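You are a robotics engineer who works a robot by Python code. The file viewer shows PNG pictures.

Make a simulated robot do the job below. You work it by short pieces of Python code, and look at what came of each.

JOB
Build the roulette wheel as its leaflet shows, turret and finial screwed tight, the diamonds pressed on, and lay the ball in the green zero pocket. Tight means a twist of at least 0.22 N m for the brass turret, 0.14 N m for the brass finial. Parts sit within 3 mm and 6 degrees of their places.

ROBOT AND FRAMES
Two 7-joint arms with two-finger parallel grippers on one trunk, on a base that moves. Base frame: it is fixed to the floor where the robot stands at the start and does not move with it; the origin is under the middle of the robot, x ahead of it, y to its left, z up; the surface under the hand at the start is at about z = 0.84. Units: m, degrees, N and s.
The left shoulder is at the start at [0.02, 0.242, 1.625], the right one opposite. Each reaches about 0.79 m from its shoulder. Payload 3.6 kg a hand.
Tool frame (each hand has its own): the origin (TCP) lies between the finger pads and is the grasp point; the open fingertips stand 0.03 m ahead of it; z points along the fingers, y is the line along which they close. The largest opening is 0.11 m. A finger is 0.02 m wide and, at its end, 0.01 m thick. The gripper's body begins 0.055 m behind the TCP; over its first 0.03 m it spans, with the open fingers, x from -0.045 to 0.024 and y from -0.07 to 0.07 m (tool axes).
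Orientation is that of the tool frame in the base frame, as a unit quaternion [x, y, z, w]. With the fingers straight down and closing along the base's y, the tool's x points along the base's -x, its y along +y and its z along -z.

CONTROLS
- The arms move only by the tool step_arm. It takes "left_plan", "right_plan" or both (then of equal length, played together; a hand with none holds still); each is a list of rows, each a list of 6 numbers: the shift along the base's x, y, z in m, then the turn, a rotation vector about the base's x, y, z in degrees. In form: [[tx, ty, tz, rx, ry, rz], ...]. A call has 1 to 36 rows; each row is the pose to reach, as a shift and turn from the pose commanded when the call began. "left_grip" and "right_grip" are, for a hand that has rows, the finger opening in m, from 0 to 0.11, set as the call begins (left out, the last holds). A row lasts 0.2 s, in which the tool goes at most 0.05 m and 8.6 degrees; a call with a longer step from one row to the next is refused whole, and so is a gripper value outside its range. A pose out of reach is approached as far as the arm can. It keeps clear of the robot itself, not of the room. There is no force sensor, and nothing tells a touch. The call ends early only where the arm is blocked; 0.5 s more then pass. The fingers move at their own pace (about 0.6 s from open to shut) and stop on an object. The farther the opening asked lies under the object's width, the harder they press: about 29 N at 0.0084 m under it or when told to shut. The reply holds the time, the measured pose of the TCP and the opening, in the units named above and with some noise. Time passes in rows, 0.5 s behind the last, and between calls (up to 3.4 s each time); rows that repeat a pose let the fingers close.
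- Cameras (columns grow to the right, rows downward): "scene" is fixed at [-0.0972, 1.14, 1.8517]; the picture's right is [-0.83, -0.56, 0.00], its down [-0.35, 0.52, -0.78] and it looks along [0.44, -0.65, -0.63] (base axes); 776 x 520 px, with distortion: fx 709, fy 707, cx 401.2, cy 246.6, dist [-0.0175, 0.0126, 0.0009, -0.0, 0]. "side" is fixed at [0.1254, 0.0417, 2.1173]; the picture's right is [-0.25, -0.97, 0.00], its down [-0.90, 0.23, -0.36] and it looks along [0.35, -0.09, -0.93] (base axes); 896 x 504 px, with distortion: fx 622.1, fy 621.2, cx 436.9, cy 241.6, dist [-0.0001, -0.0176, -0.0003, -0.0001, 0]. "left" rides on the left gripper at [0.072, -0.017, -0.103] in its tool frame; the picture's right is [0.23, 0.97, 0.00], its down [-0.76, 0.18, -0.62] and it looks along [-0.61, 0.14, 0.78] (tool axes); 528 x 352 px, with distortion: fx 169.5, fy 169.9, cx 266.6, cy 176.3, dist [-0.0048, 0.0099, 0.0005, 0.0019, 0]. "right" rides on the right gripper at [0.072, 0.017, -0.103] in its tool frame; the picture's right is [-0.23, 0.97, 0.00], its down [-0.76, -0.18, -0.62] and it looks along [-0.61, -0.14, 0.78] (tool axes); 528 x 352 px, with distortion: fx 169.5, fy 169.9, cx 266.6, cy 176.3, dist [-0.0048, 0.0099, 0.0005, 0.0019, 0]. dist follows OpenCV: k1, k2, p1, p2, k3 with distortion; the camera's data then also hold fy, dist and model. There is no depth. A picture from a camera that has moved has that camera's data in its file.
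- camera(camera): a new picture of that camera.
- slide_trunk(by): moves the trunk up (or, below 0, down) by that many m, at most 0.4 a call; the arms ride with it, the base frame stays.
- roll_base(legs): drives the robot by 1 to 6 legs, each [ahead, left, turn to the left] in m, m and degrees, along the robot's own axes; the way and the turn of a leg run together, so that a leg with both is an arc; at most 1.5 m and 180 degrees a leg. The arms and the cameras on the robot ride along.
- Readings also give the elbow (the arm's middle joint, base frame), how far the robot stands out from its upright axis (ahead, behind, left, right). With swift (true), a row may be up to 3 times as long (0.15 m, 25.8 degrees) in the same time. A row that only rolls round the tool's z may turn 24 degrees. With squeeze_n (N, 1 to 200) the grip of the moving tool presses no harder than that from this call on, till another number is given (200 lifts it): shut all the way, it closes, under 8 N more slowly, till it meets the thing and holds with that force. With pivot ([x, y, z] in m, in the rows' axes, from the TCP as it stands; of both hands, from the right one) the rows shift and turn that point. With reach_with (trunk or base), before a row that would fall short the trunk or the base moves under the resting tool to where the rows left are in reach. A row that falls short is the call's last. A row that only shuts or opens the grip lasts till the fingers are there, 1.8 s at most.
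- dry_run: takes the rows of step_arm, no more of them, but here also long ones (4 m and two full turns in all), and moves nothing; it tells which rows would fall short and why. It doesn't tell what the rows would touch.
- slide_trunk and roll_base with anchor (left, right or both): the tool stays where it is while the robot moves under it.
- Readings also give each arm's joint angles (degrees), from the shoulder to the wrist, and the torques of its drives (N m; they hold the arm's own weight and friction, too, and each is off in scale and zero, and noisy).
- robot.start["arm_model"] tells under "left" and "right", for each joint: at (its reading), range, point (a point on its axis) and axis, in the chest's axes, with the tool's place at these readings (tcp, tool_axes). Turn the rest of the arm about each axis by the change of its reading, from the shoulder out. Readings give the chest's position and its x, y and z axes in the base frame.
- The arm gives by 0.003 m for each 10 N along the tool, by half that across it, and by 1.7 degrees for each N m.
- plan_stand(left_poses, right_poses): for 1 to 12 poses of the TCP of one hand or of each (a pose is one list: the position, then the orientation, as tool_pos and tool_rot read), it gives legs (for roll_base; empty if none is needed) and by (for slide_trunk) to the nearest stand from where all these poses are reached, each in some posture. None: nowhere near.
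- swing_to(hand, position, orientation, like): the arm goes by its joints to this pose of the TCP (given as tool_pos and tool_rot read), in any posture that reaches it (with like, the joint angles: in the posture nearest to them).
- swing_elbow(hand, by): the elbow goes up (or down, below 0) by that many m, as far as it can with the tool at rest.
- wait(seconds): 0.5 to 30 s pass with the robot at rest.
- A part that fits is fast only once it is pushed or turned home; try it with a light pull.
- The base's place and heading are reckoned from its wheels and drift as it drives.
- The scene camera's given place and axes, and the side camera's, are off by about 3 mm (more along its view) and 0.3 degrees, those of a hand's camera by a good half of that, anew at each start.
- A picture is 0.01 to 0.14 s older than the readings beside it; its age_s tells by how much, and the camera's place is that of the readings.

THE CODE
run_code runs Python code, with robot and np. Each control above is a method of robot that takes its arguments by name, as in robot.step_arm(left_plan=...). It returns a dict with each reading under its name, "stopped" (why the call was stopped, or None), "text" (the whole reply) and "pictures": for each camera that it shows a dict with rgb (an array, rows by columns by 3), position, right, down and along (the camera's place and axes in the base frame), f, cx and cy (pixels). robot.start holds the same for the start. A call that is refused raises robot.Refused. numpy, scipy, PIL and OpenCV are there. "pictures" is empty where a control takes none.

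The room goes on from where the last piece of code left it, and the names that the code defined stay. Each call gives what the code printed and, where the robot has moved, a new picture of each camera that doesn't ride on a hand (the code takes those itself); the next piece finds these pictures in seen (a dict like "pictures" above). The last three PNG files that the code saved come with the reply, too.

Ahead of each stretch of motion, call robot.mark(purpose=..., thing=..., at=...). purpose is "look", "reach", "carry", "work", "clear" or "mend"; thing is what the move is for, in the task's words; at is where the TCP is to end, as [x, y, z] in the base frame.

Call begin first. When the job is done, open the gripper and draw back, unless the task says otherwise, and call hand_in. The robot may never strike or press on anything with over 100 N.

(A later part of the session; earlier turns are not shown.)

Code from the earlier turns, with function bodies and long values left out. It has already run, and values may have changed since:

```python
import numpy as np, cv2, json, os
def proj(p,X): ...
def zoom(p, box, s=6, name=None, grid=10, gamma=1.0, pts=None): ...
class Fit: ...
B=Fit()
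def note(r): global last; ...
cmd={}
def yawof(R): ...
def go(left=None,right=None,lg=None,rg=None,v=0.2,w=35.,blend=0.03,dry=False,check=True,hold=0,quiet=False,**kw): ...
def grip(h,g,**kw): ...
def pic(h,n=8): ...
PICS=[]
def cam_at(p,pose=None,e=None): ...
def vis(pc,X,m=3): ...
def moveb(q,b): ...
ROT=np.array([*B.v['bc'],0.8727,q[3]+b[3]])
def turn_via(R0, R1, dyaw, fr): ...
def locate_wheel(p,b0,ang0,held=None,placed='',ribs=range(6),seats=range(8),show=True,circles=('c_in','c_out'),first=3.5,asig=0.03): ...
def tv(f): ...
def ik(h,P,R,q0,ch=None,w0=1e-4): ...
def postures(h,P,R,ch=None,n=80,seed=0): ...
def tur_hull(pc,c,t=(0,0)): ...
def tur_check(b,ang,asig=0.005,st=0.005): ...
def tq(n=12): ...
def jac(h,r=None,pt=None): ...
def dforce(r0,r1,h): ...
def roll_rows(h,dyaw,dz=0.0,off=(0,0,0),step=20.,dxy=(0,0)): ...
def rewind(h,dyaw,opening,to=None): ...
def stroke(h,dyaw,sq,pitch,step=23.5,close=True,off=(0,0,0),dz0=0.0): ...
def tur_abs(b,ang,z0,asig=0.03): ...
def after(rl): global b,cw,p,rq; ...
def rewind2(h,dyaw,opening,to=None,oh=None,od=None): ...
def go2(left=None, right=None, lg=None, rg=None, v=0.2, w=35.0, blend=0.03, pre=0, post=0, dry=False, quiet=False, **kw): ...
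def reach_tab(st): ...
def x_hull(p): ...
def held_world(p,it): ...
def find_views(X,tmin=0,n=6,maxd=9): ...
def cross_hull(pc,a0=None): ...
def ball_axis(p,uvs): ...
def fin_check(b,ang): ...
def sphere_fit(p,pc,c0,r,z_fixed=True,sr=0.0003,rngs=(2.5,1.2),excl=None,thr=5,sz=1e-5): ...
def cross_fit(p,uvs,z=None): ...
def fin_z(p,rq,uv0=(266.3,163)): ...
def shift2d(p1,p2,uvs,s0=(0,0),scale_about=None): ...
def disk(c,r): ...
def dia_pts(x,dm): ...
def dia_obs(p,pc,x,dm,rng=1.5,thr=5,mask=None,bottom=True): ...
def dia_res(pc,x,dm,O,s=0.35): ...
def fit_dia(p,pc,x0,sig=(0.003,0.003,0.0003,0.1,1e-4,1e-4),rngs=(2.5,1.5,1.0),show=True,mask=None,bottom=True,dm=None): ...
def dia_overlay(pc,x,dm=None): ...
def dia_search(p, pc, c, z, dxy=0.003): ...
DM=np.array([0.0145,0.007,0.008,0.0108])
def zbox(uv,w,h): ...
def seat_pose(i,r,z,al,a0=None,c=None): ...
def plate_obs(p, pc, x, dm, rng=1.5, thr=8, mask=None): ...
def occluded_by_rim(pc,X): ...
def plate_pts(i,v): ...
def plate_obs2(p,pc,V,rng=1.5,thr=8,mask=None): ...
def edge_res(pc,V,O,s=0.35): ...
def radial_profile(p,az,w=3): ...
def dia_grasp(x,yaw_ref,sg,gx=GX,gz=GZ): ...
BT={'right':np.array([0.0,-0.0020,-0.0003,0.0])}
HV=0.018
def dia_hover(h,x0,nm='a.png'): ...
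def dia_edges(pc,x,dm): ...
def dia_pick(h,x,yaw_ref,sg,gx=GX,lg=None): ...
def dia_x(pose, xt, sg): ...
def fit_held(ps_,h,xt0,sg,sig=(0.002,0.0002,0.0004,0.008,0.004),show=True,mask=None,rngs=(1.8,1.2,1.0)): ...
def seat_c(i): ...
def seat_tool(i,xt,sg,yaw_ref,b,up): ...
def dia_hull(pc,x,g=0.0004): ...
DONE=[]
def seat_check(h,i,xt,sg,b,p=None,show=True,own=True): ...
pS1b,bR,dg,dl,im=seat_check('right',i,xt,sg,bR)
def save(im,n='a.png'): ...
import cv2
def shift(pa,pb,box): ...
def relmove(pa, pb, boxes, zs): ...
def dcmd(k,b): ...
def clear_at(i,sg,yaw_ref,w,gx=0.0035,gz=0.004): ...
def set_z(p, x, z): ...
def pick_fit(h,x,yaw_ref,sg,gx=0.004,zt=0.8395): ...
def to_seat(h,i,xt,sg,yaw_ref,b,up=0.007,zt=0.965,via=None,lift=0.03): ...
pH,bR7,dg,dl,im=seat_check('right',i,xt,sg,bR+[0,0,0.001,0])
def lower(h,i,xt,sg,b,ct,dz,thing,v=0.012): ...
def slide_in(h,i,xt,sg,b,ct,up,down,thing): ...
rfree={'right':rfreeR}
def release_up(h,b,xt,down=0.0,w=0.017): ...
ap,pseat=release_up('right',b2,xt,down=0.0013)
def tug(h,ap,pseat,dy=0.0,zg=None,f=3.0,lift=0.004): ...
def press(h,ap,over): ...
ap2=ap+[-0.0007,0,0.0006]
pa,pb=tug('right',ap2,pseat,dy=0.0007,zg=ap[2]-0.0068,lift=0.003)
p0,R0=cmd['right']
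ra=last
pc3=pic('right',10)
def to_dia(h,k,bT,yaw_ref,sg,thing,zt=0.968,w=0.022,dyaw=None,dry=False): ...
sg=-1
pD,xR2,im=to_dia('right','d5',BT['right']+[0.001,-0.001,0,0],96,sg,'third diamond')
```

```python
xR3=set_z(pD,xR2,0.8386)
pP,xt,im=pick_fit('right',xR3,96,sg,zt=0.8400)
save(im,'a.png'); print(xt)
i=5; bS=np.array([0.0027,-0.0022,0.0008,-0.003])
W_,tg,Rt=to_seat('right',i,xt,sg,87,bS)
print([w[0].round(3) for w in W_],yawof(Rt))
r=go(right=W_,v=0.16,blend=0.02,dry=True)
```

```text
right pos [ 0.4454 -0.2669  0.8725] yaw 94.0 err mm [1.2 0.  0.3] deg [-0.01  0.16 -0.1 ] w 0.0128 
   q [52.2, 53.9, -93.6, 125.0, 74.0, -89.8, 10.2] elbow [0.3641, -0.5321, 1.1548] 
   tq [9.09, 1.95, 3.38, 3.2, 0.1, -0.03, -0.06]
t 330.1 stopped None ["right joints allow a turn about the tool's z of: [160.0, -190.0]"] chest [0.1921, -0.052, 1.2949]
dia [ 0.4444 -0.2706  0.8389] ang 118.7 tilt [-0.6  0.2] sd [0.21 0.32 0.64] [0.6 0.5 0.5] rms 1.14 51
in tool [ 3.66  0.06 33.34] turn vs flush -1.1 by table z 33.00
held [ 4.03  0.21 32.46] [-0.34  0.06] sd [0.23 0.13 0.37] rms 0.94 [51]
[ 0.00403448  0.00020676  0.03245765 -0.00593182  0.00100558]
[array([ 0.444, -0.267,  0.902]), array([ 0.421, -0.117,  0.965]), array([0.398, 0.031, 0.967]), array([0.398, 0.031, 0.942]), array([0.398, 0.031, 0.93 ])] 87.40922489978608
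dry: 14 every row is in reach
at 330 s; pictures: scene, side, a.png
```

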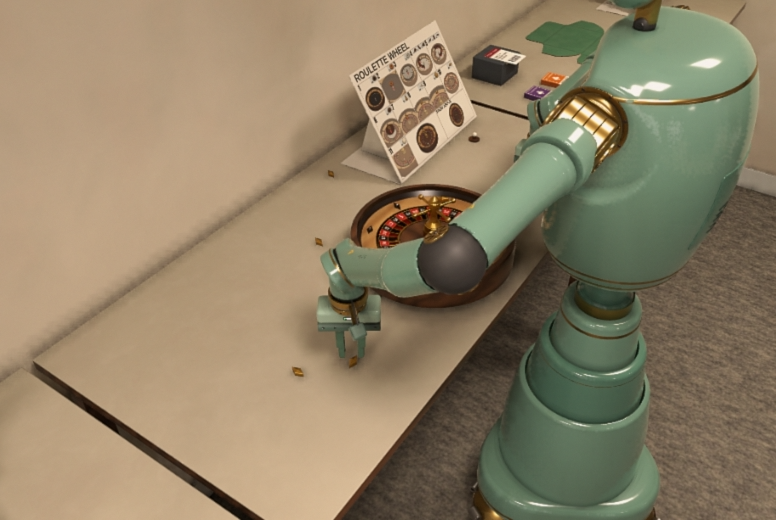

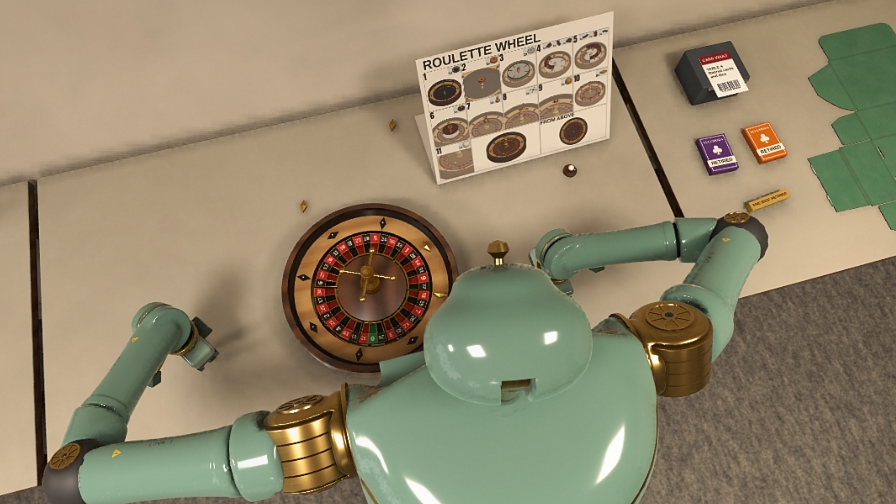

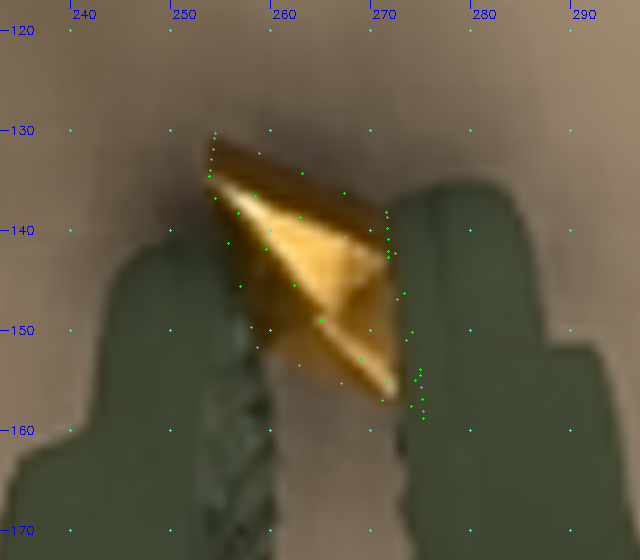

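```python
xt[0]=0.00385; xt[2]=0.0329; xt[1]=0.0001
W_,tg,Rt=to_seat('right',i,xt,sg,87,bS,up=0.0065)
robot.mark(purpose='carry',thing='third diamond to its peg',at=(tg-[0,0,0.0065]).round(4).tolist())
go(right=W_,v=0.16,blend=0.02)
rfree['right']=last
pH,bH,dg,dl,im=seat_check('right',i,xt,sg,bS)
xtb,Os=fit_held([pH],'right',xt,sg)
save(im,'a.png'); save(zoom(pH,(0,0,528,352),2,grid=None,gamma=0.7),'b.png')
```

```text
right pos [0.4002 0.0321 0.9312] yaw 87.2 err mm [2.1 1.4 0.9] deg [-0.16  0.17 -0.16] w 0.0129 
   q [62.5, -3.3, -99.3, 104.4, 94.5, -111.5, 58.9] elbow [0.4764, -0.2503, 1.1277] 
   tq [10.16, -4.72, 4.84, 3.3, 0.02, 0.09, 0.01]
t 333.5 stopped None ["right joints allow a turn about the tool's z of: [40.0, -230.0]"] chest [0.1922, -0.0518, 1.295]
b [ 3.7  -1.34  0.58 -1.96] rotor -177.1 tilt [-0.23  0.12] 
  diamond-seat global [0.99 0.58 6.29] local [1.6  0.93] n 18 sd [0.16 0.18] | tool axes: global [-0.62 -0.96] local [-1.   -1.56] yaw 0.1
held [ 4.02  0.3  32.53] [-0.76  0.04] sd [0.23 0.13 0.37] rms 0.87 [58]
at 333 s; pictures: scene, side, a.png, b.png
```

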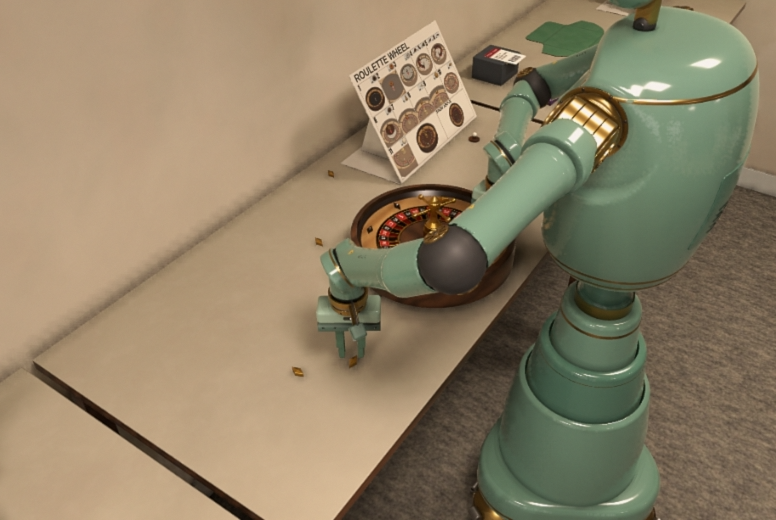

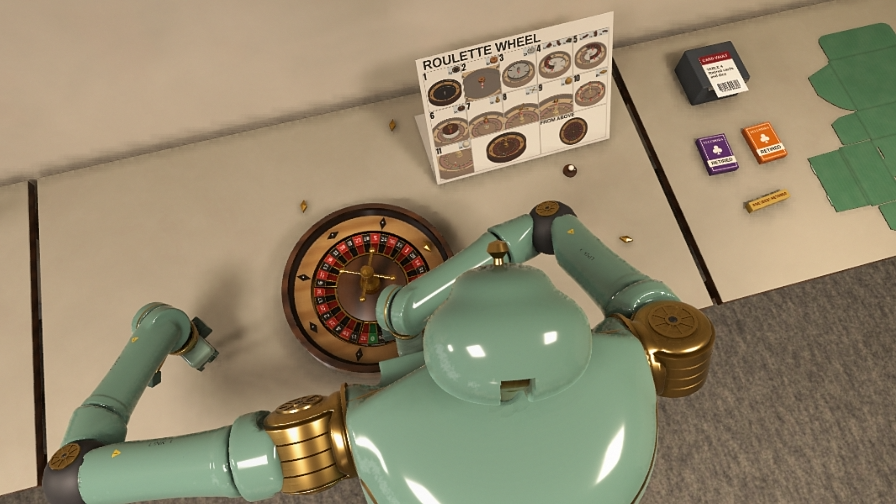

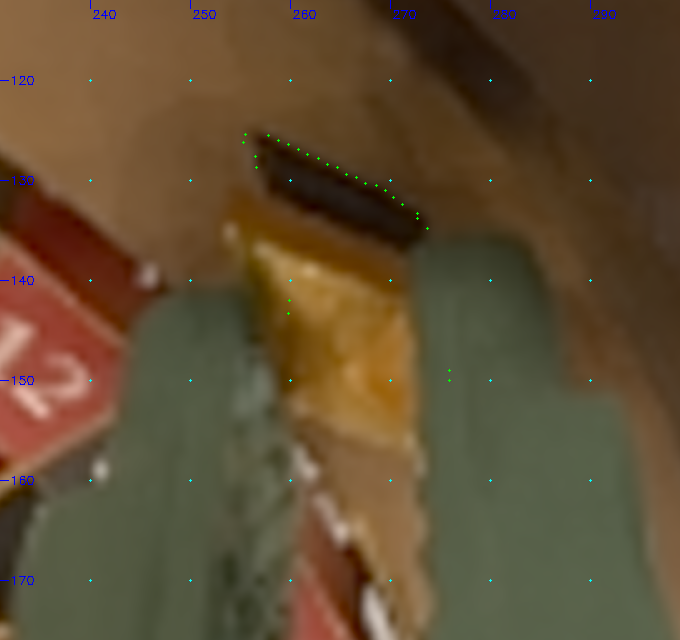

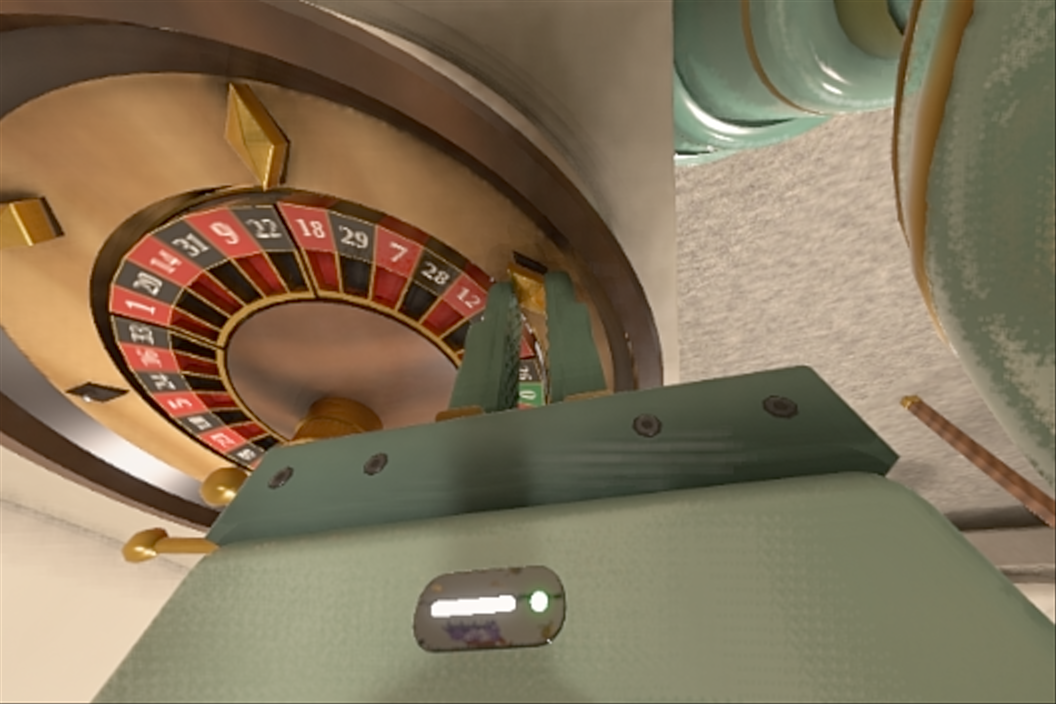

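```python
xt=0.5*(xt+xtb)
pL,b2,dg,dl,im=lower('right',i,xt,sg,bH,(0.35,0.8),5.9,'third diamond onto its peg')
save(im,'a.png')
```

```text
right pos [0.3983 0.0309 0.9258] yaw 87.2 err mm [1.  0.5 1.4] deg [-0.32  0.33 -0.16] w 0.0129 
   q [61.9, -3.3, -99.7, 103.9, 93.8, -111.0, 58.5] elbow [0.4744, -0.2486, 1.1256] 
   tq [10.52, -5.21, 5.68, 2.47, -0.39, 0.0, -0.1]
t 334.7 stopped None ["right joints allow a turn about the tool's z of: [110.0, -230.0]"] chest [0.1919, -0.0521, 1.2949]
err change [-1.08499696 -0.88651947  0.5       ] force [ 1.6  1.9 -0.3]
b [ 4.22 -1.83  0.35 -1.07] rotor -177.0 tilt [-0.22  0.14] 
  diamond-seat global [ 0.62 -0.41  0.35] local [ 0.62 -0.41] n 0 sd None | tool axes: global [ 0.38 -0.64] local [ 0.38 -0.64] yaw -0.1
at 335 s; pictures: scene, side, a.png
```

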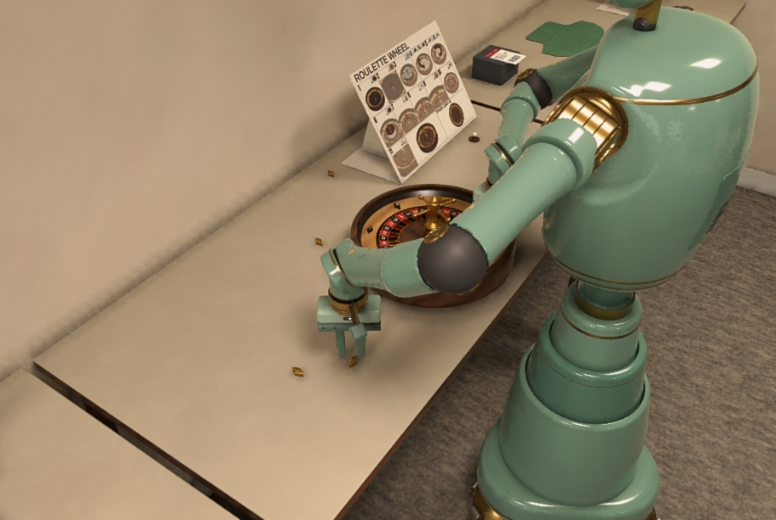

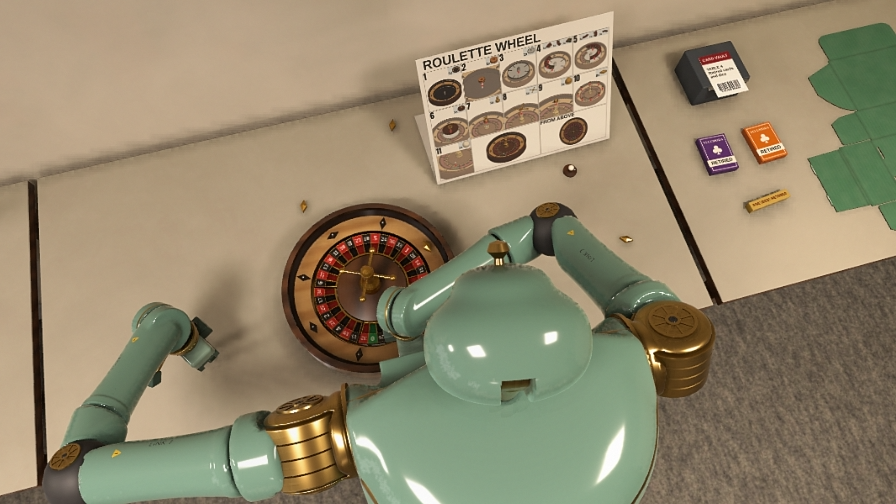

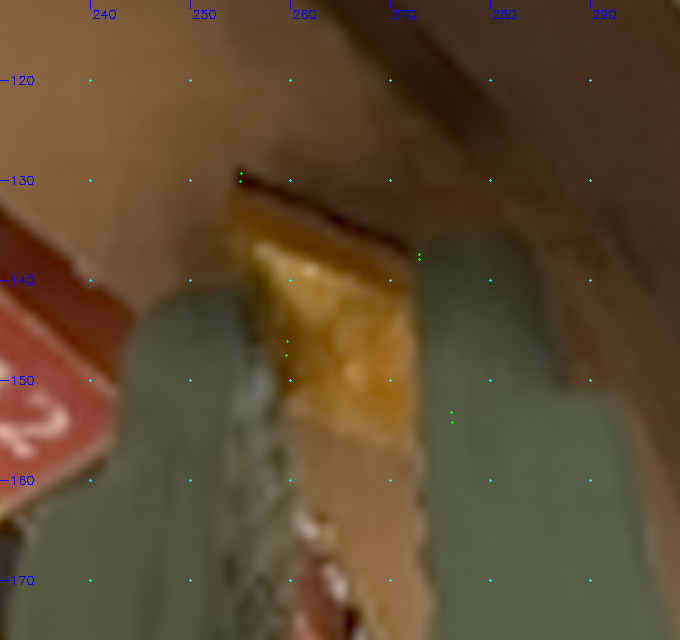

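```python
ap,pseat=release_up('right',b2,xt,w=0.0165)
pA=pic('right',12); print(ap)
press('right',ap,0.0145)
pB=pic('right',12)
save(np.hstack([zoom(pp,(240,106,294,170),10,grid=10,gamma=0.65) for pp in (pA,pB)]),'a.png')
```

```text
[0.39693106 0.02651382 0.93215035]
right pos [0.3975 0.0274 0.9332] yaw 87.4 err mm [ 0.6  0.9 15.5] deg [ 0.16 -0.17 -0.  ] w 0.0002 
   q [62.1, -2.6, -98.9, 105.5, 94.1, -112.2, 59.3] elbow [0.4735, -0.25, 1.1281] 
   tq [3.66, -0.3, -4.22, -3.49, -0.37, 0.47, -0.11]
t 337.6 stopped None ["right joints allow a turn about the tool's z of: [110.0, -230.0]"] chest [0.1904, -0.0543, 1.2962]
force [  0.7   4.9 -40.1]
at 338 s; pictures: scene, side, a.png
```

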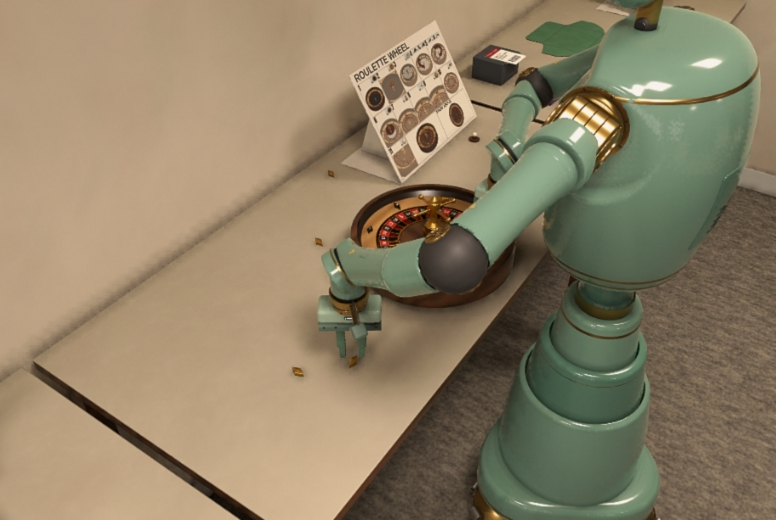

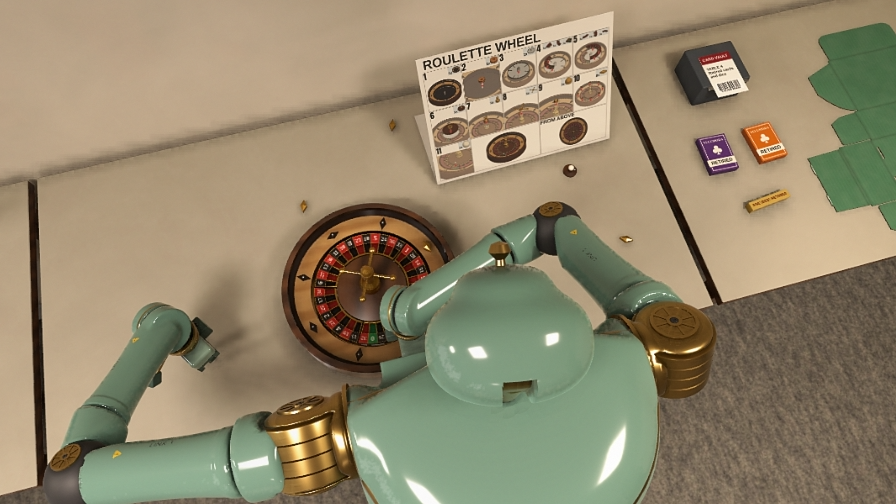

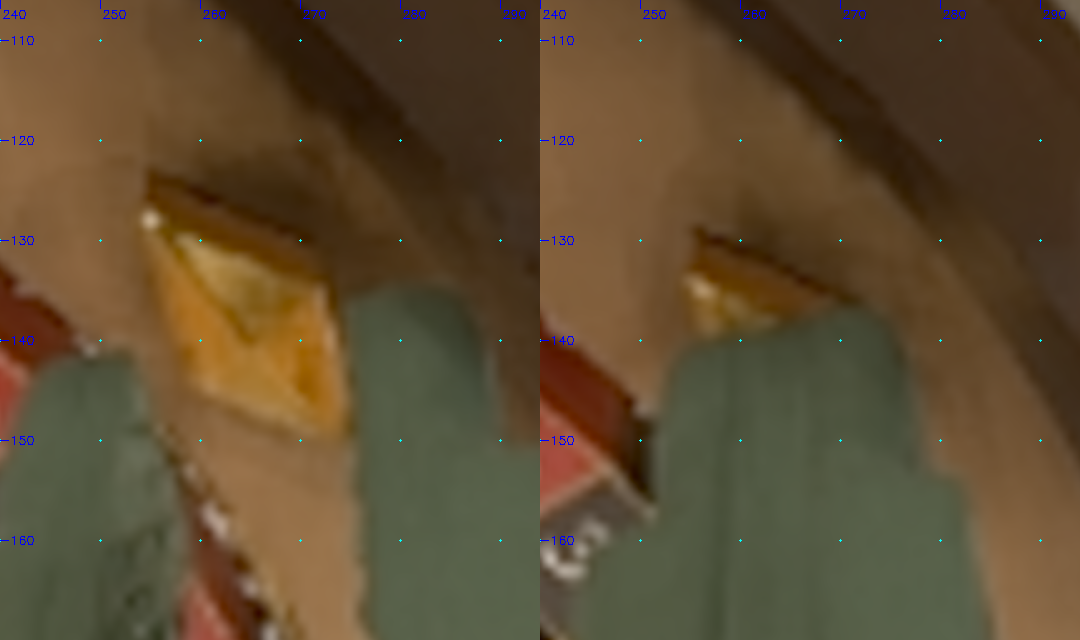

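```python
def tug2(h,ap,pseat,dy=0.0,f=3.3,lift=0.0065,depth=0.0068):
    p0,R0=cmd[h]; g=np.r_[pseat[:2],ap[2]-depth]+R0.apply([0,dy,0])
    robot.mark(purpose='work',thing='try the diamond with a light pull',at=(g+[0,0,lift]).round(4).tolist())
    go(**{h:[(ap+[0,0,0.001],R0),(np.r_[g[:2],ap[2]+0.003],R0)]},v=0.05,blend=0.002,quiet=True)
    go2(**{h:[(g,R0)],h[0]+'g':0.017},v=0.04,pre=1,quiet=True); p0_=pic(h,10)
    grip(h,0.0,squeeze_n=f); pa=pic(h,10)
    go(**{h:[(g+[0,0,lift],R0)]},v=0.025); pb=pic(h,10)
    save(np.hstack([zoom(pp,(240,106,300,176),7,grid=10,gamma=0.65) for pp in (p0_,pa,pb)]),'a.png')
    return p0_,pa,pb
pT0,pa,pb=tug2('right',ap,pseat,dy=0.0002)
```

```text
right pos [0.3979 0.0307 0.9257] yaw 87.2 err mm [0.8 0.3 0.3] deg [ 0.09  0.24 -0.16] w 0.0134 
   q [61.6, -3.0, -99.5, 104.4, 93.3, -111.2, 58.8] elbow [0.4703, -0.251, 1.1258] 
   tq [9.36, -4.62, 4.35, 3.43, 0.4, 0.18, -0.05]
t 342.1 stopped None ["right joints allow a turn about the tool's z of: [50.0, -230.0]"] chest [0.192, -0.0524, 1.2951]
right pos [0.3964 0.0302 0.9325] yaw 87.2 err mm [-0.7 -0.2  0.6] deg [ 0.01  0.32 -0.16] w 0.0134 
   q [62.6, -3.0, -99.3, 105.4, 94.7, -111.7, 59.8] elbow [0.4765, -0.2482, 1.1301] 
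   tq [10.68, -5.33, 5.21, 2.59, 0.17, 0.04, -0.05]
t 343.0 stopped None ["right joints allow a turn about the tool's z of: [30.0, -230.0]"] chest [0.1917, -0.0526, 1.2951]
at 343 s; pictures: scene, side, a.png
```

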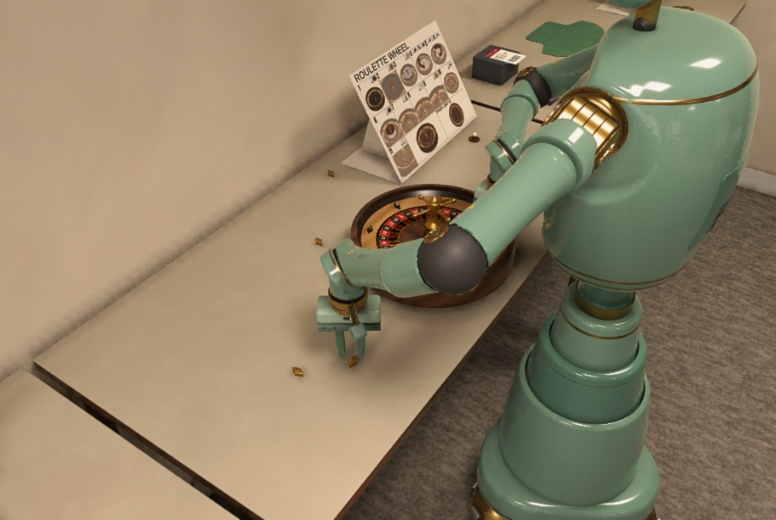

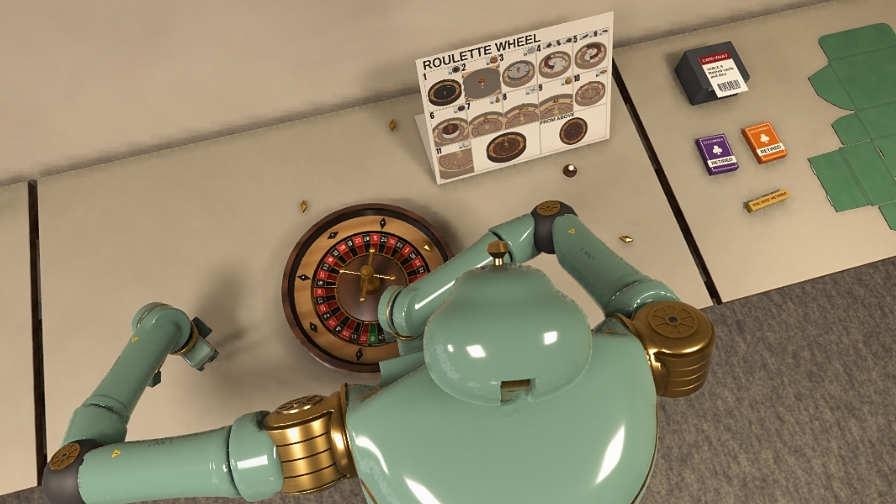

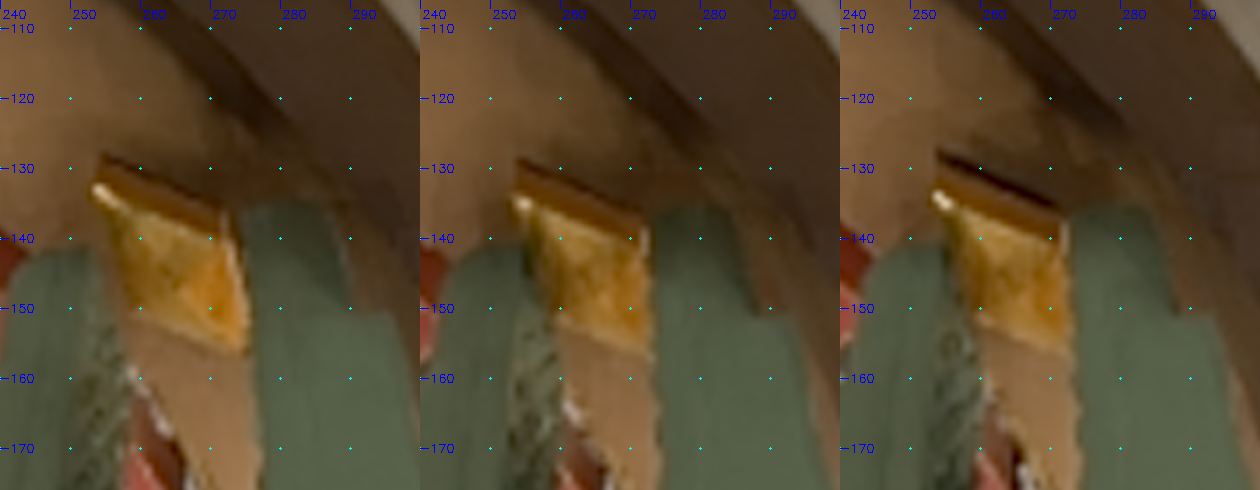

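```python
def ecc(pa,pb,box,mode=cv2.MOTION_EUCLIDEAN,init=(0,0)):
    x0,y0,x1,y1=box
    A=cv2.cvtColor(np.float32(pa['rgbf'] if 'rgbf' in pa else pa['rgb']),cv2.COLOR_RGB2GRAY); Bm=cv2.cvtColor(np.float32(pb['rgbf'] if 'rgbf' in pb else pb['rgb']),cv2.COLOR_RGB2GRAY)
    M=np.array([[1,0,x0+init[0]],[0,1,y0+init[1]],[0,0,1]],np.float32)
    if mode!=cv2.MOTION_HOMOGRAPHY: M=M[:2].copy()
    cc,M=cv2.findTransformECC(A[y0:y1,x0:x1],Bm,M,mode,(3,200,1e-7),None,1)
    return M,cc
def warp_to(pa,pb,zpl=0.890,s=10,box=(236,112,292,172)):
    # homography of the wheel's plane from pa to pb, by ECC with the hand masked
    A=cv2.cvtColor(np.float32(pa['rgb']),cv2.COLOR_RGB2GRAY); Bm=cv2.cvtColor(np.float32(pb['rgb']),cv2.COLOR_RGB2GRAY)
    pc=pa.get('cam') or moveb(cam_at(pa),np.array([0.003,-0.002,0,0])); m=np.zeros(A.shape,np.uint8)
    c=B.v['bc'][:2]; tt=np.linspace(0,2*np.pi,180)
    def poly(r,z):
        P=np.c_[c[0]+r*np.cos(tt),c[1]+r*np.sin(tt),np.full(len(tt),z)]; return proj(pc,P).astype(np.int32)
    cv2.fillPoly(m,[poly(0.16,0.893)],1); cv2.fillPoly(m,[poly(0.098,0.885)],0)
    cv2.fillPoly(m,[np.array([[236,138],[250,116],[292,116],[296,150],[308,200],[222,210]])],0); cv2.fillPoly(m,[np.array([[100,275],[130,218],[405,178],[460,230],[528,352],[0,352]])],0)
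    m[:,:150]=0; m[:50]=0
    M=np.eye(3,dtype=np.float32); cc,M=cv2.findTransformECC(A,Bm,M,cv2.MOTION_HOMOGRAPHY,(3,300,1e-8),m,3)
    return M,cc
def cmp(ps,box=(240,116,286,166),s=9,nm='a.png'):
    out=[zoom(ps[0],box,s,grid=10,gamma=0.6)]
    for p in ps[1:]:
        M,cc=warp_to(ps[0],p); u=np.array([265,142,1.]); v=M@u; print('world shift at the diamond',(v[:2]/v[2]-u[:2]).round(2),'cc %.4f'%cc)
        q=dict(p); q['rgbf']=cv2.warpPerspective(np.float32(p['rgbf']),M,(528,352),flags=cv2.INTER_CUBIC|cv2.WARP_INVERSE_MAP); q['rgb']=q['rgbf'].clip(0,255).astype(np.uint8)
        for bx in cmpboxes:
            try: print('    patch',bx,shift(ps[0],q,bx),'in hand',shift(ps[0],p,bx))
            except Exception as e: print('    patch',bx,'-')
        out.append(zoom(q,box,s,grid=10,gamma=0.6))
    save(np.hstack(out),nm)
cmpboxes=[(251,131,262,140),(259,136,271,148),(261,148,272,159)]
cmp([pT0,pa,pb])
print([(k,round(p['t'],1),p['w']) for k,p in list(enumerate(PICS))[-32:]])
```

```text
world shift at the diamond [-0.07  0.84] cc 0.9963
    patch (251, 131, 262, 140) [0.26 0.41] in hand [0.17 1.28]
    patch (259, 136, 271, 148) [-1.3  -0.75] in hand [-1.5   0.01]
    patch (261, 148, 272, 159) [-0.71  0.36] in hand [-0.77  1.07]
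world shift at the diamond [-1.02 -1.39] cc 0.9939
    patch (251, 131, 262, 140) [0.48 1.99] in hand [-0.24  0.74]
    patch (259, 136, 271, 148) [-0.33  1.43] in hand [-1.08  0.23]
    patch (261, 148, 272, 159) [-0.14  2.57] in hand [-1.01  0.88]
[(149, 279.7, 0.0173), (150, 281.3, 0.0), (151, 283.0, 0.0), (152, 284.1, 0.017), (153, 285.3, 0.017), (154, 285.8, 0.0132), (155, 286.8, 0.0133), (156, 296.6, 0.0132), (157, 299.9, 0.0243), (158, 301.6, 0.0127), (159, 304.9, 0.0127), (160, 305.9, 0.0127), (161, 307.3, 0.0127), (162, 309.5, 0.0169), (163, 310.9, 0.0001), (164, 314.3, 0.0132), (165, 315.3, 0.0132), (166, 316.2, 0.0133), (167, 317.4, 0.0175), (168, 319.3, 0.0), (169, 323.0, 0.0131), (170, 324.1, 0.0132), (171, 325.4, 0.0002), (172, 328.5, 0.0218), (173, 330.1, 0.0128), (174, 333.5, 0.0129), (175, 334.7, 0.0129), (176, 335.8, 0.0167), (177, 337.6, 0.0002), (178, 340.9, 0.0169), (179, 342.1, 0.0134), (180, 343.0, 0.0134)]
at 343 s; pictures: a.png
```

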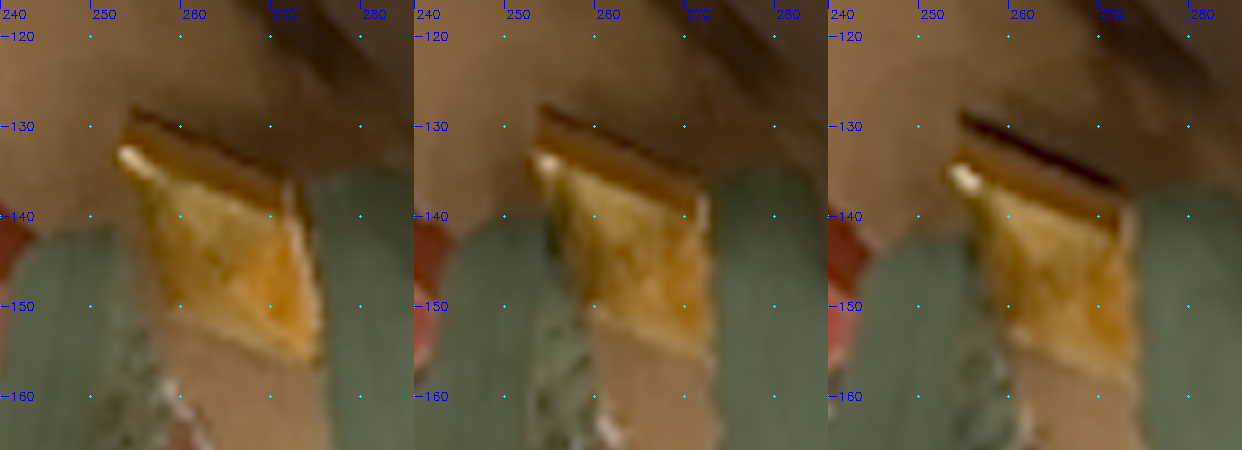

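```python
def seated_fit(p,i,b0,own=None,show=True,zs=0.0005):
    pc0=moveb(cam_at(p),b0); hull=[]
    for j in set(DONE+[i]+([own] if own is not None else [])):
        c,a=seat_c(j); V=dia_pts(np.r_[c,a],DM+[0.002,0.001,0,0.001])
        if vis(pc0,V,-30).all(): hull.append(proj(pc0,V))
    hull+=cross_hull(pc0)
    b,rq=locate_wheel(p,b0,ROT[3],held=hull,placed='ABCDEF',asig=0.02,show=False,seats=[j for j in range(8) if j not in DONE and j!=i and j!=own])
    c,a=seat_c(i); x0=np.r_[c,a,0,0]
    x,O=fit_dia(p,p['cam'],x0,sig=(0.0015,0.0015,zs,0.04,1e-4,1e-4),rngs=(1.8,1.2,1.0))
    er=np.array([*(c[:2]-B.v['bc'][:2]),0]); er/=np.linalg.norm(er); et=np.array([-er[1],er[0],0]); d=(x[:3]-c)*1000
    print('  seat',i,'t',p['t'],'radial %.2f tang %.2f z %.2f yaw %.1f'%(d@er,d@et,d[2],np.degrees(x[3]-a)),'b',(b*1000).round(1))
    uv=proj(p['cam'],x[None,:3]+[0,0,0.005])[0]
    return x,zoom(p,zbox(uv,30,30),6,grid=None,gamma=0.65,pts=dia_overlay(p['cam'],x)[::2])
ims=[]
for k,i_,b0,own in [(149,6,bR,None),(152,6,bR+[0.001,0.001,-0.001,0],None),(153,6,bR+[0.001,0.001,-0.001,0],None),(174,6,bH,5),(175,6,b2,5),(162,7,bR7,None),(167,7,bR7,None),(176,5,b2,None),(178,5,b2,None)]:
    try:
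        x,im=seated_fit(PICS[k],i_,b0,own); ims.append(cv2.resize(im,(300,300)))
    except Exception as e: print(k,e)
ims+=[ims[0]*0]*(10-len(ims))
save(np.vstack([np.hstack(ims[:5]),np.hstack(ims[5:])]),'a.png')
```

```text
dia [ 0.4769 -0.0518  0.8921] ang 246.9 tilt [-0. -0.] sd [0.11 0.29 0.47] [0.4 0.  0. ] rms 1.06 53
  seat 6 t 279.7 radial 0.52 tang -0.36 z 0.41 yaw -0.8 b [ 2.2 -3.4 -0.3 -1.6]
dia [ 0.4773 -0.0512  0.8917] ang 245.9 tilt [0. 0.] sd [0.09 0.25 0.45] [0.4 0.  0. ] rms 0.65 69
  seat 6 t 284.1 radial -0.23 tang -0.21 z 0.01 yaw -1.8 b [ 3.6 -2.3 -1.3 -3.1]
dia [ 0.477  -0.0512  0.8918] ang 246.0 tilt [0. 0.] sd [0.12 0.26 0.46] [0.4 0.  0. ] rms 0.65 62
  seat 6 t 285.3 radial -0.06 tang -0.48 z 0.05 yaw -1.7 b [ 3.1 -1.9 -0.8 -0.4]
dia [ 0.4738 -0.0511  0.8963] ang 245.7 tilt [ 0. -0.] sd [0.18 0.04 0.26] [0.2 0.  0. ] rms 1.05 188
  seat 6 t 333.5 radial 1.01 tang -3.51 z 4.56 yaw -2.0 b [ 4.1 -1.4  0.5 -1.4]
dia [ 0.4744 -0.0511  0.8958] ang 245.3 tilt [ 0. -0.] sd [0.17 0.04 0.24] [0.1 0.  0. ] rms 0.97 205
  seat 6 t 334.7 radial 0.81 tang -2.91 z 4.12 yaw -2.3 b [ 4.2 -1.8  0.3 -0.8]
dia [ 0.5835 -0.0518  0.8922] ang 382.4 tilt [-0. -0.] sd [0.24 0.14 0.46] [0.4 0.  0. ] rms 1.34 61
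  seat 7 t 309.5 radial -0.35 tang -2.60 z 0.49 yaw -0.3 b [ 2.6 -3.   0.5 -5.4]
dia [ 0.5847 -0.0516  0.8925] ang 381.6 tilt [-0. -0.] sd [0.24 0.14 0.47] [0.4 0.  0. ] rms 1.46 64
  seat 7 t 317.4 radial -0.04 tang -1.37 z 0.82 yaw -1.1 b [ 4.2 -2.8  1.4 -6. ]
dia [0.3997 0.0249 0.8924] ang 291.7 tilt [ 0. -0.] sd [0.13 0.21 0.47] [0.5 0.  0. ] rms 1.22 73
  seat 5 t 335.8 radial 0.68 tang -0.04 z 0.72 yaw -0.9 b [ 2.9 -1.4  0.9 -2.3]
dia [0.3991 0.0255 0.8924] ang 291.7 tilt [-0.  0.] sd [0.12 0.22 0.46] [0.4 0.  0. ] rms 0.96 75
  seat 5 t 340.9 radial 0.99 tang -0.86 z 0.75 yaw -1.0 b [ 3.8 -1.6  1.1 -1.7]
at 343 s; pictures: a.png
```

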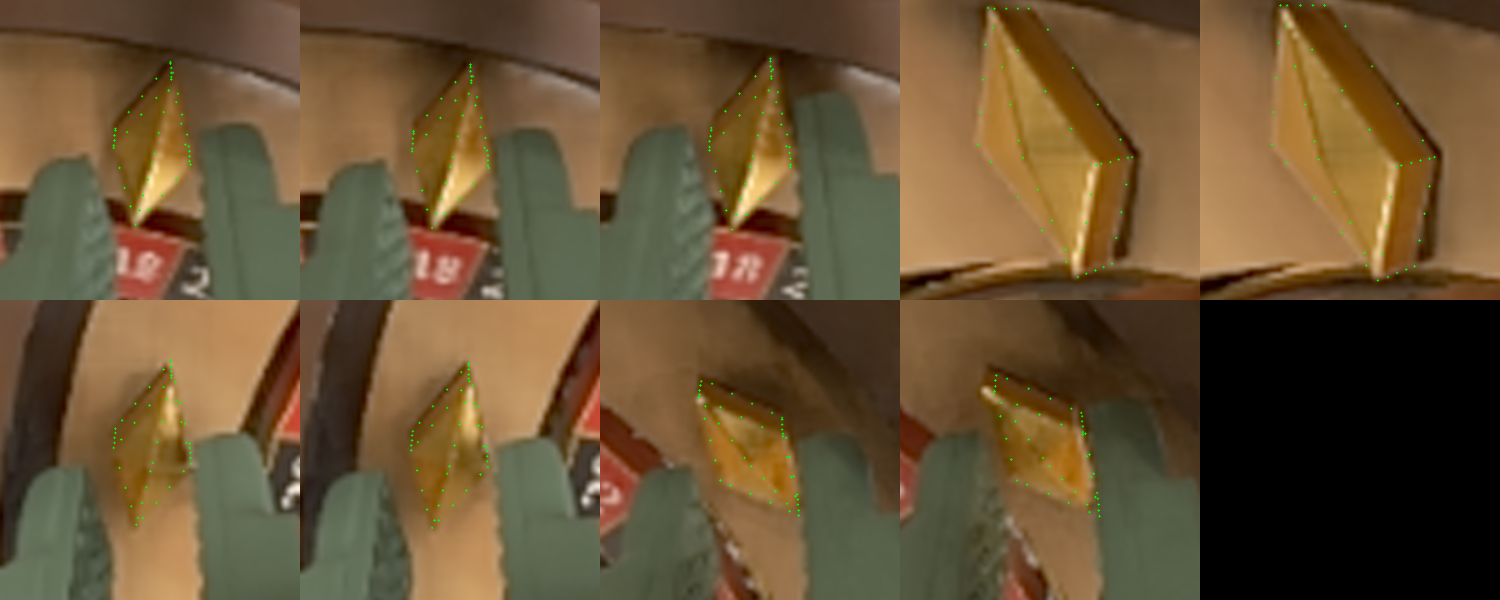

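```python
DM_old=DM.copy()
# refit the diamond's size on the two oblique views of the seated one
c,a=seat_c(6); F=Fit(); F.add('x',[*c,a-0.03],[0.0005,0.0005,0.0003,0.03]); F.add('dm',DM,[0.001,0.001,0.001,0.001])
Ps=[PICS[174],PICS[175],PICS[152],PICS[153]]
for rg in (2,1.4,1.0,1.0):
    X=np.r_[F.v['x'],0,0]; Os=[dia_obs(p,p['cam'],X,F.v['dm'],rg) for p in Ps]
    F.solve(lambda v:[dia_res(p['cam'],np.r_[v['x'],0,0],v['dm'],O,0.45) for p,O in zip(Ps,Os)])
print(((F.v['x'][:3]-c)*1000).round(2),np.degrees(F.v['x'][3]-a),F.v['dm'],F.sd['dm'],F.rms)
xt5,Os=fit_held([pb],'right',xt+[0,0,0.0016,0,0],sg,sig=(0.002,0.0002,0.0006,0.008,0.02))
pH,bH2,dg,dl,im=seat_check('right',5,xt5,sg,b2)
X=np.r_[F.v['x'],0,0]; p=PICS[175]; uv=proj(p['cam'],X[None,:3]+[0,0,0.005])[0]
save(im,'a.png'); save(zoom(p,zbox(uv,26,32),14,grid=None,gamma=0.65),'b.png')
```

```text
[-0.39  0.02 -0.38] -2.4999320847769297 [0.0149294  0.00742869 0.00885368 0.01168082] [5.24407357e-05 3.66412301e-05 7.59487294e-05 1.03593713e-04] 0.8127334004017456
held [ 3.57  0.64 33.91] [-1.12 -0.25] sd [0.31 0.14 0.51] rms 0.86 [61]
b [ 2.44 -3.2   0.33 -3.49] rotor -177.0 tilt [-0.13  0.1 ] 
  diamond-seat global [-1.89 -1.01  6.58] local [-1.47 -0.54] n 15 sd [0.6  0.54] | tool axes: global [1.09 1.84] local [0.61 1.44] yaw -0.8
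at 343 s; pictures: a.png, b.png
```

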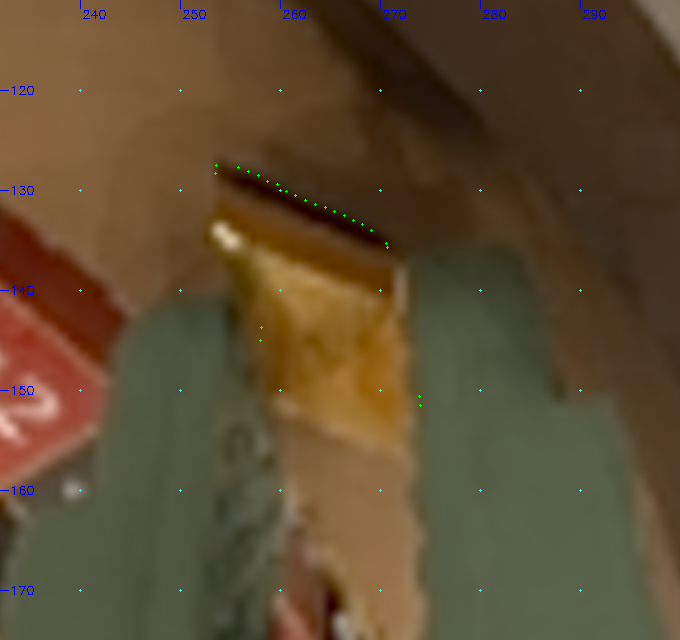

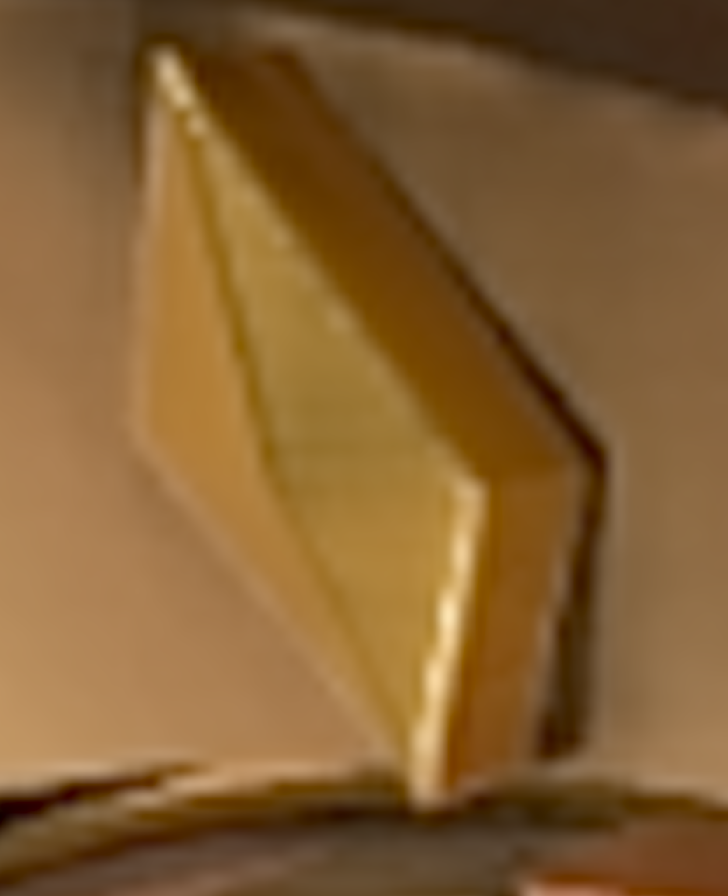

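```python
DM=np.array([0.01495,0.00745,0.0088,0.0116]); SA=26.5
xt5,Os=fit_held([pb],'right',np.array([0.0035,0.0001,0.0345,0,0]),sg,sig=(0.002,0.0002,0.0006,0.008,0.02))
pH,bH2,dg,dl,im=seat_check('right',5,xt5,sg,b2,p=pb)
print('seated state before:')
xt6,Os=fit_held([PICS[175]],'right',xt,sg); _=seat_check('right',5,xt6,sg,b2,p=PICS[175])
xt7,Os=fit_held([pa],'right',np.array([0.0035,0.0001,0.0338,0,0]),sg,sig=(0.002,0.0002,0.0006,0.008,0.02)); _=seat_check('right',5,xt7,sg,b2,p=pa)
print(pa['cmd'][0],pb['cmd'][0],PICS[175]['cmd'][0])
```

```text
held [ 2.96  0.64 35.26] [-0.44 -0.69] sd [0.31 0.14 0.51] rms 0.72 [61]
b [ 2.32 -3.27  0.3  -3.17] rotor -177.0 tilt [-0.12  0.09] 
  diamond-seat global [-1.96 -0.5   5.2 ] local [-1.43  0.1 ] n 0 sd None | tool axes: global [0.58 1.93] local [-0.03  1.43] yaw 0.6
seated state before:
held [ 3.56  0.56 33.04] [-0.85 -0.07] sd [0.22 0.13 0.36] rms 0.77 [63]
b [ 4.24 -1.84  0.31 -0.85] rotor -177.0 tilt [-0.21  0.14] 
  diamond-seat global [ 0.32 -0.05 -0.01] local [ 0.32 -0.05] n 0 sd None | tool axes: global [ 0.04 -0.32] local [ 0.04 -0.32] yaw 0.3
held [ 3.21  0.41 34.62] [-0.01 -1.9 ] sd [0.28 0.13 0.49] rms 0.74 [64]
b [ 3.58 -2.11  0.18 -3.1 ] rotor -177.0 tilt [-0.06  0.05] 
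  diamond-seat global [-0.46  0.42 -0.78] local [-0.46  0.42] n 0 sd None | tool axes: global [-0.39  0.48] local [-0.39  0.48] yaw 1.1
[0.39711098 0.03044266 0.92535035] [0.39711098 0.03044266 0.93185035] [0.39731078 0.03043362 0.9244    ]
at 343 s; pictures: none, as the robot has not moved
```

```python
p0,R0=cmd['right']; c=R0.apply([-0.0002,-0.0007,0]); e=p0+c+[0,0,-0.0056]; r0=last
robot.mark(purpose='mend',thing='set the third diamond back on its peg',at=e.round(4).tolist())
go(right=[(p0+c+[0,0,-0.0005],R0),(e,R0)],v=0.01,blend=0.0005)
print(dforce(r0,last,'right'))
p=pic('right',12); xt8,Os=fit_held([p],'right',xt5,sg,sig=(0.002,0.0002,0.0006,0.008,0.02))
pL,b3,dg,dl,im=seat_check('right',5,xt5,sg,b2,p=p); save(im,'a.png')
print(shift(pb,p,(251,131,262,140)),shift(pb,p,(261,148,272,159)))
```

```text
right pos [0.3977 0.0313 0.9255] yaw 87.2 err mm [-0.1  0.7 -0.8] deg [ 0.01  0.32 -0.16] w 0.0134 
   q [61.9, -3.1, -99.5, 104.3, 93.6, -111.1, 58.6] elbow [0.4732, -0.2505, 1.1275] 
   tq [10.19, -5.32, 5.5, 2.41, -0.04, -0.01, -0.05]
t 344.4 stopped None ["right joints allow a turn about the tool's z of: [50.0, -230.0]"] chest [0.1918, -0.0526, 1.2951]
[ 0.6  0.9 -0.6]
held [ 2.65  0.68 35.45] [-0.55 -1.45] sd [0.29 0.13 0.5 ] rms 0.65 [65]
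b [ 3.36 -2.24 -0.07 -3.2 ] rotor -177.0 tilt [-0.07  0.14] 
  diamond-seat global [-0.24  0.73 -0.77] local [-0.24  0.73] n 0 sd None | tool axes: global [-0.72  0.28] local [-0.72  0.28] yaw 0.6
[0.16 0.21] [ 0.09 -0.05]
at 344 s; pictures: scene, side, a.png
```

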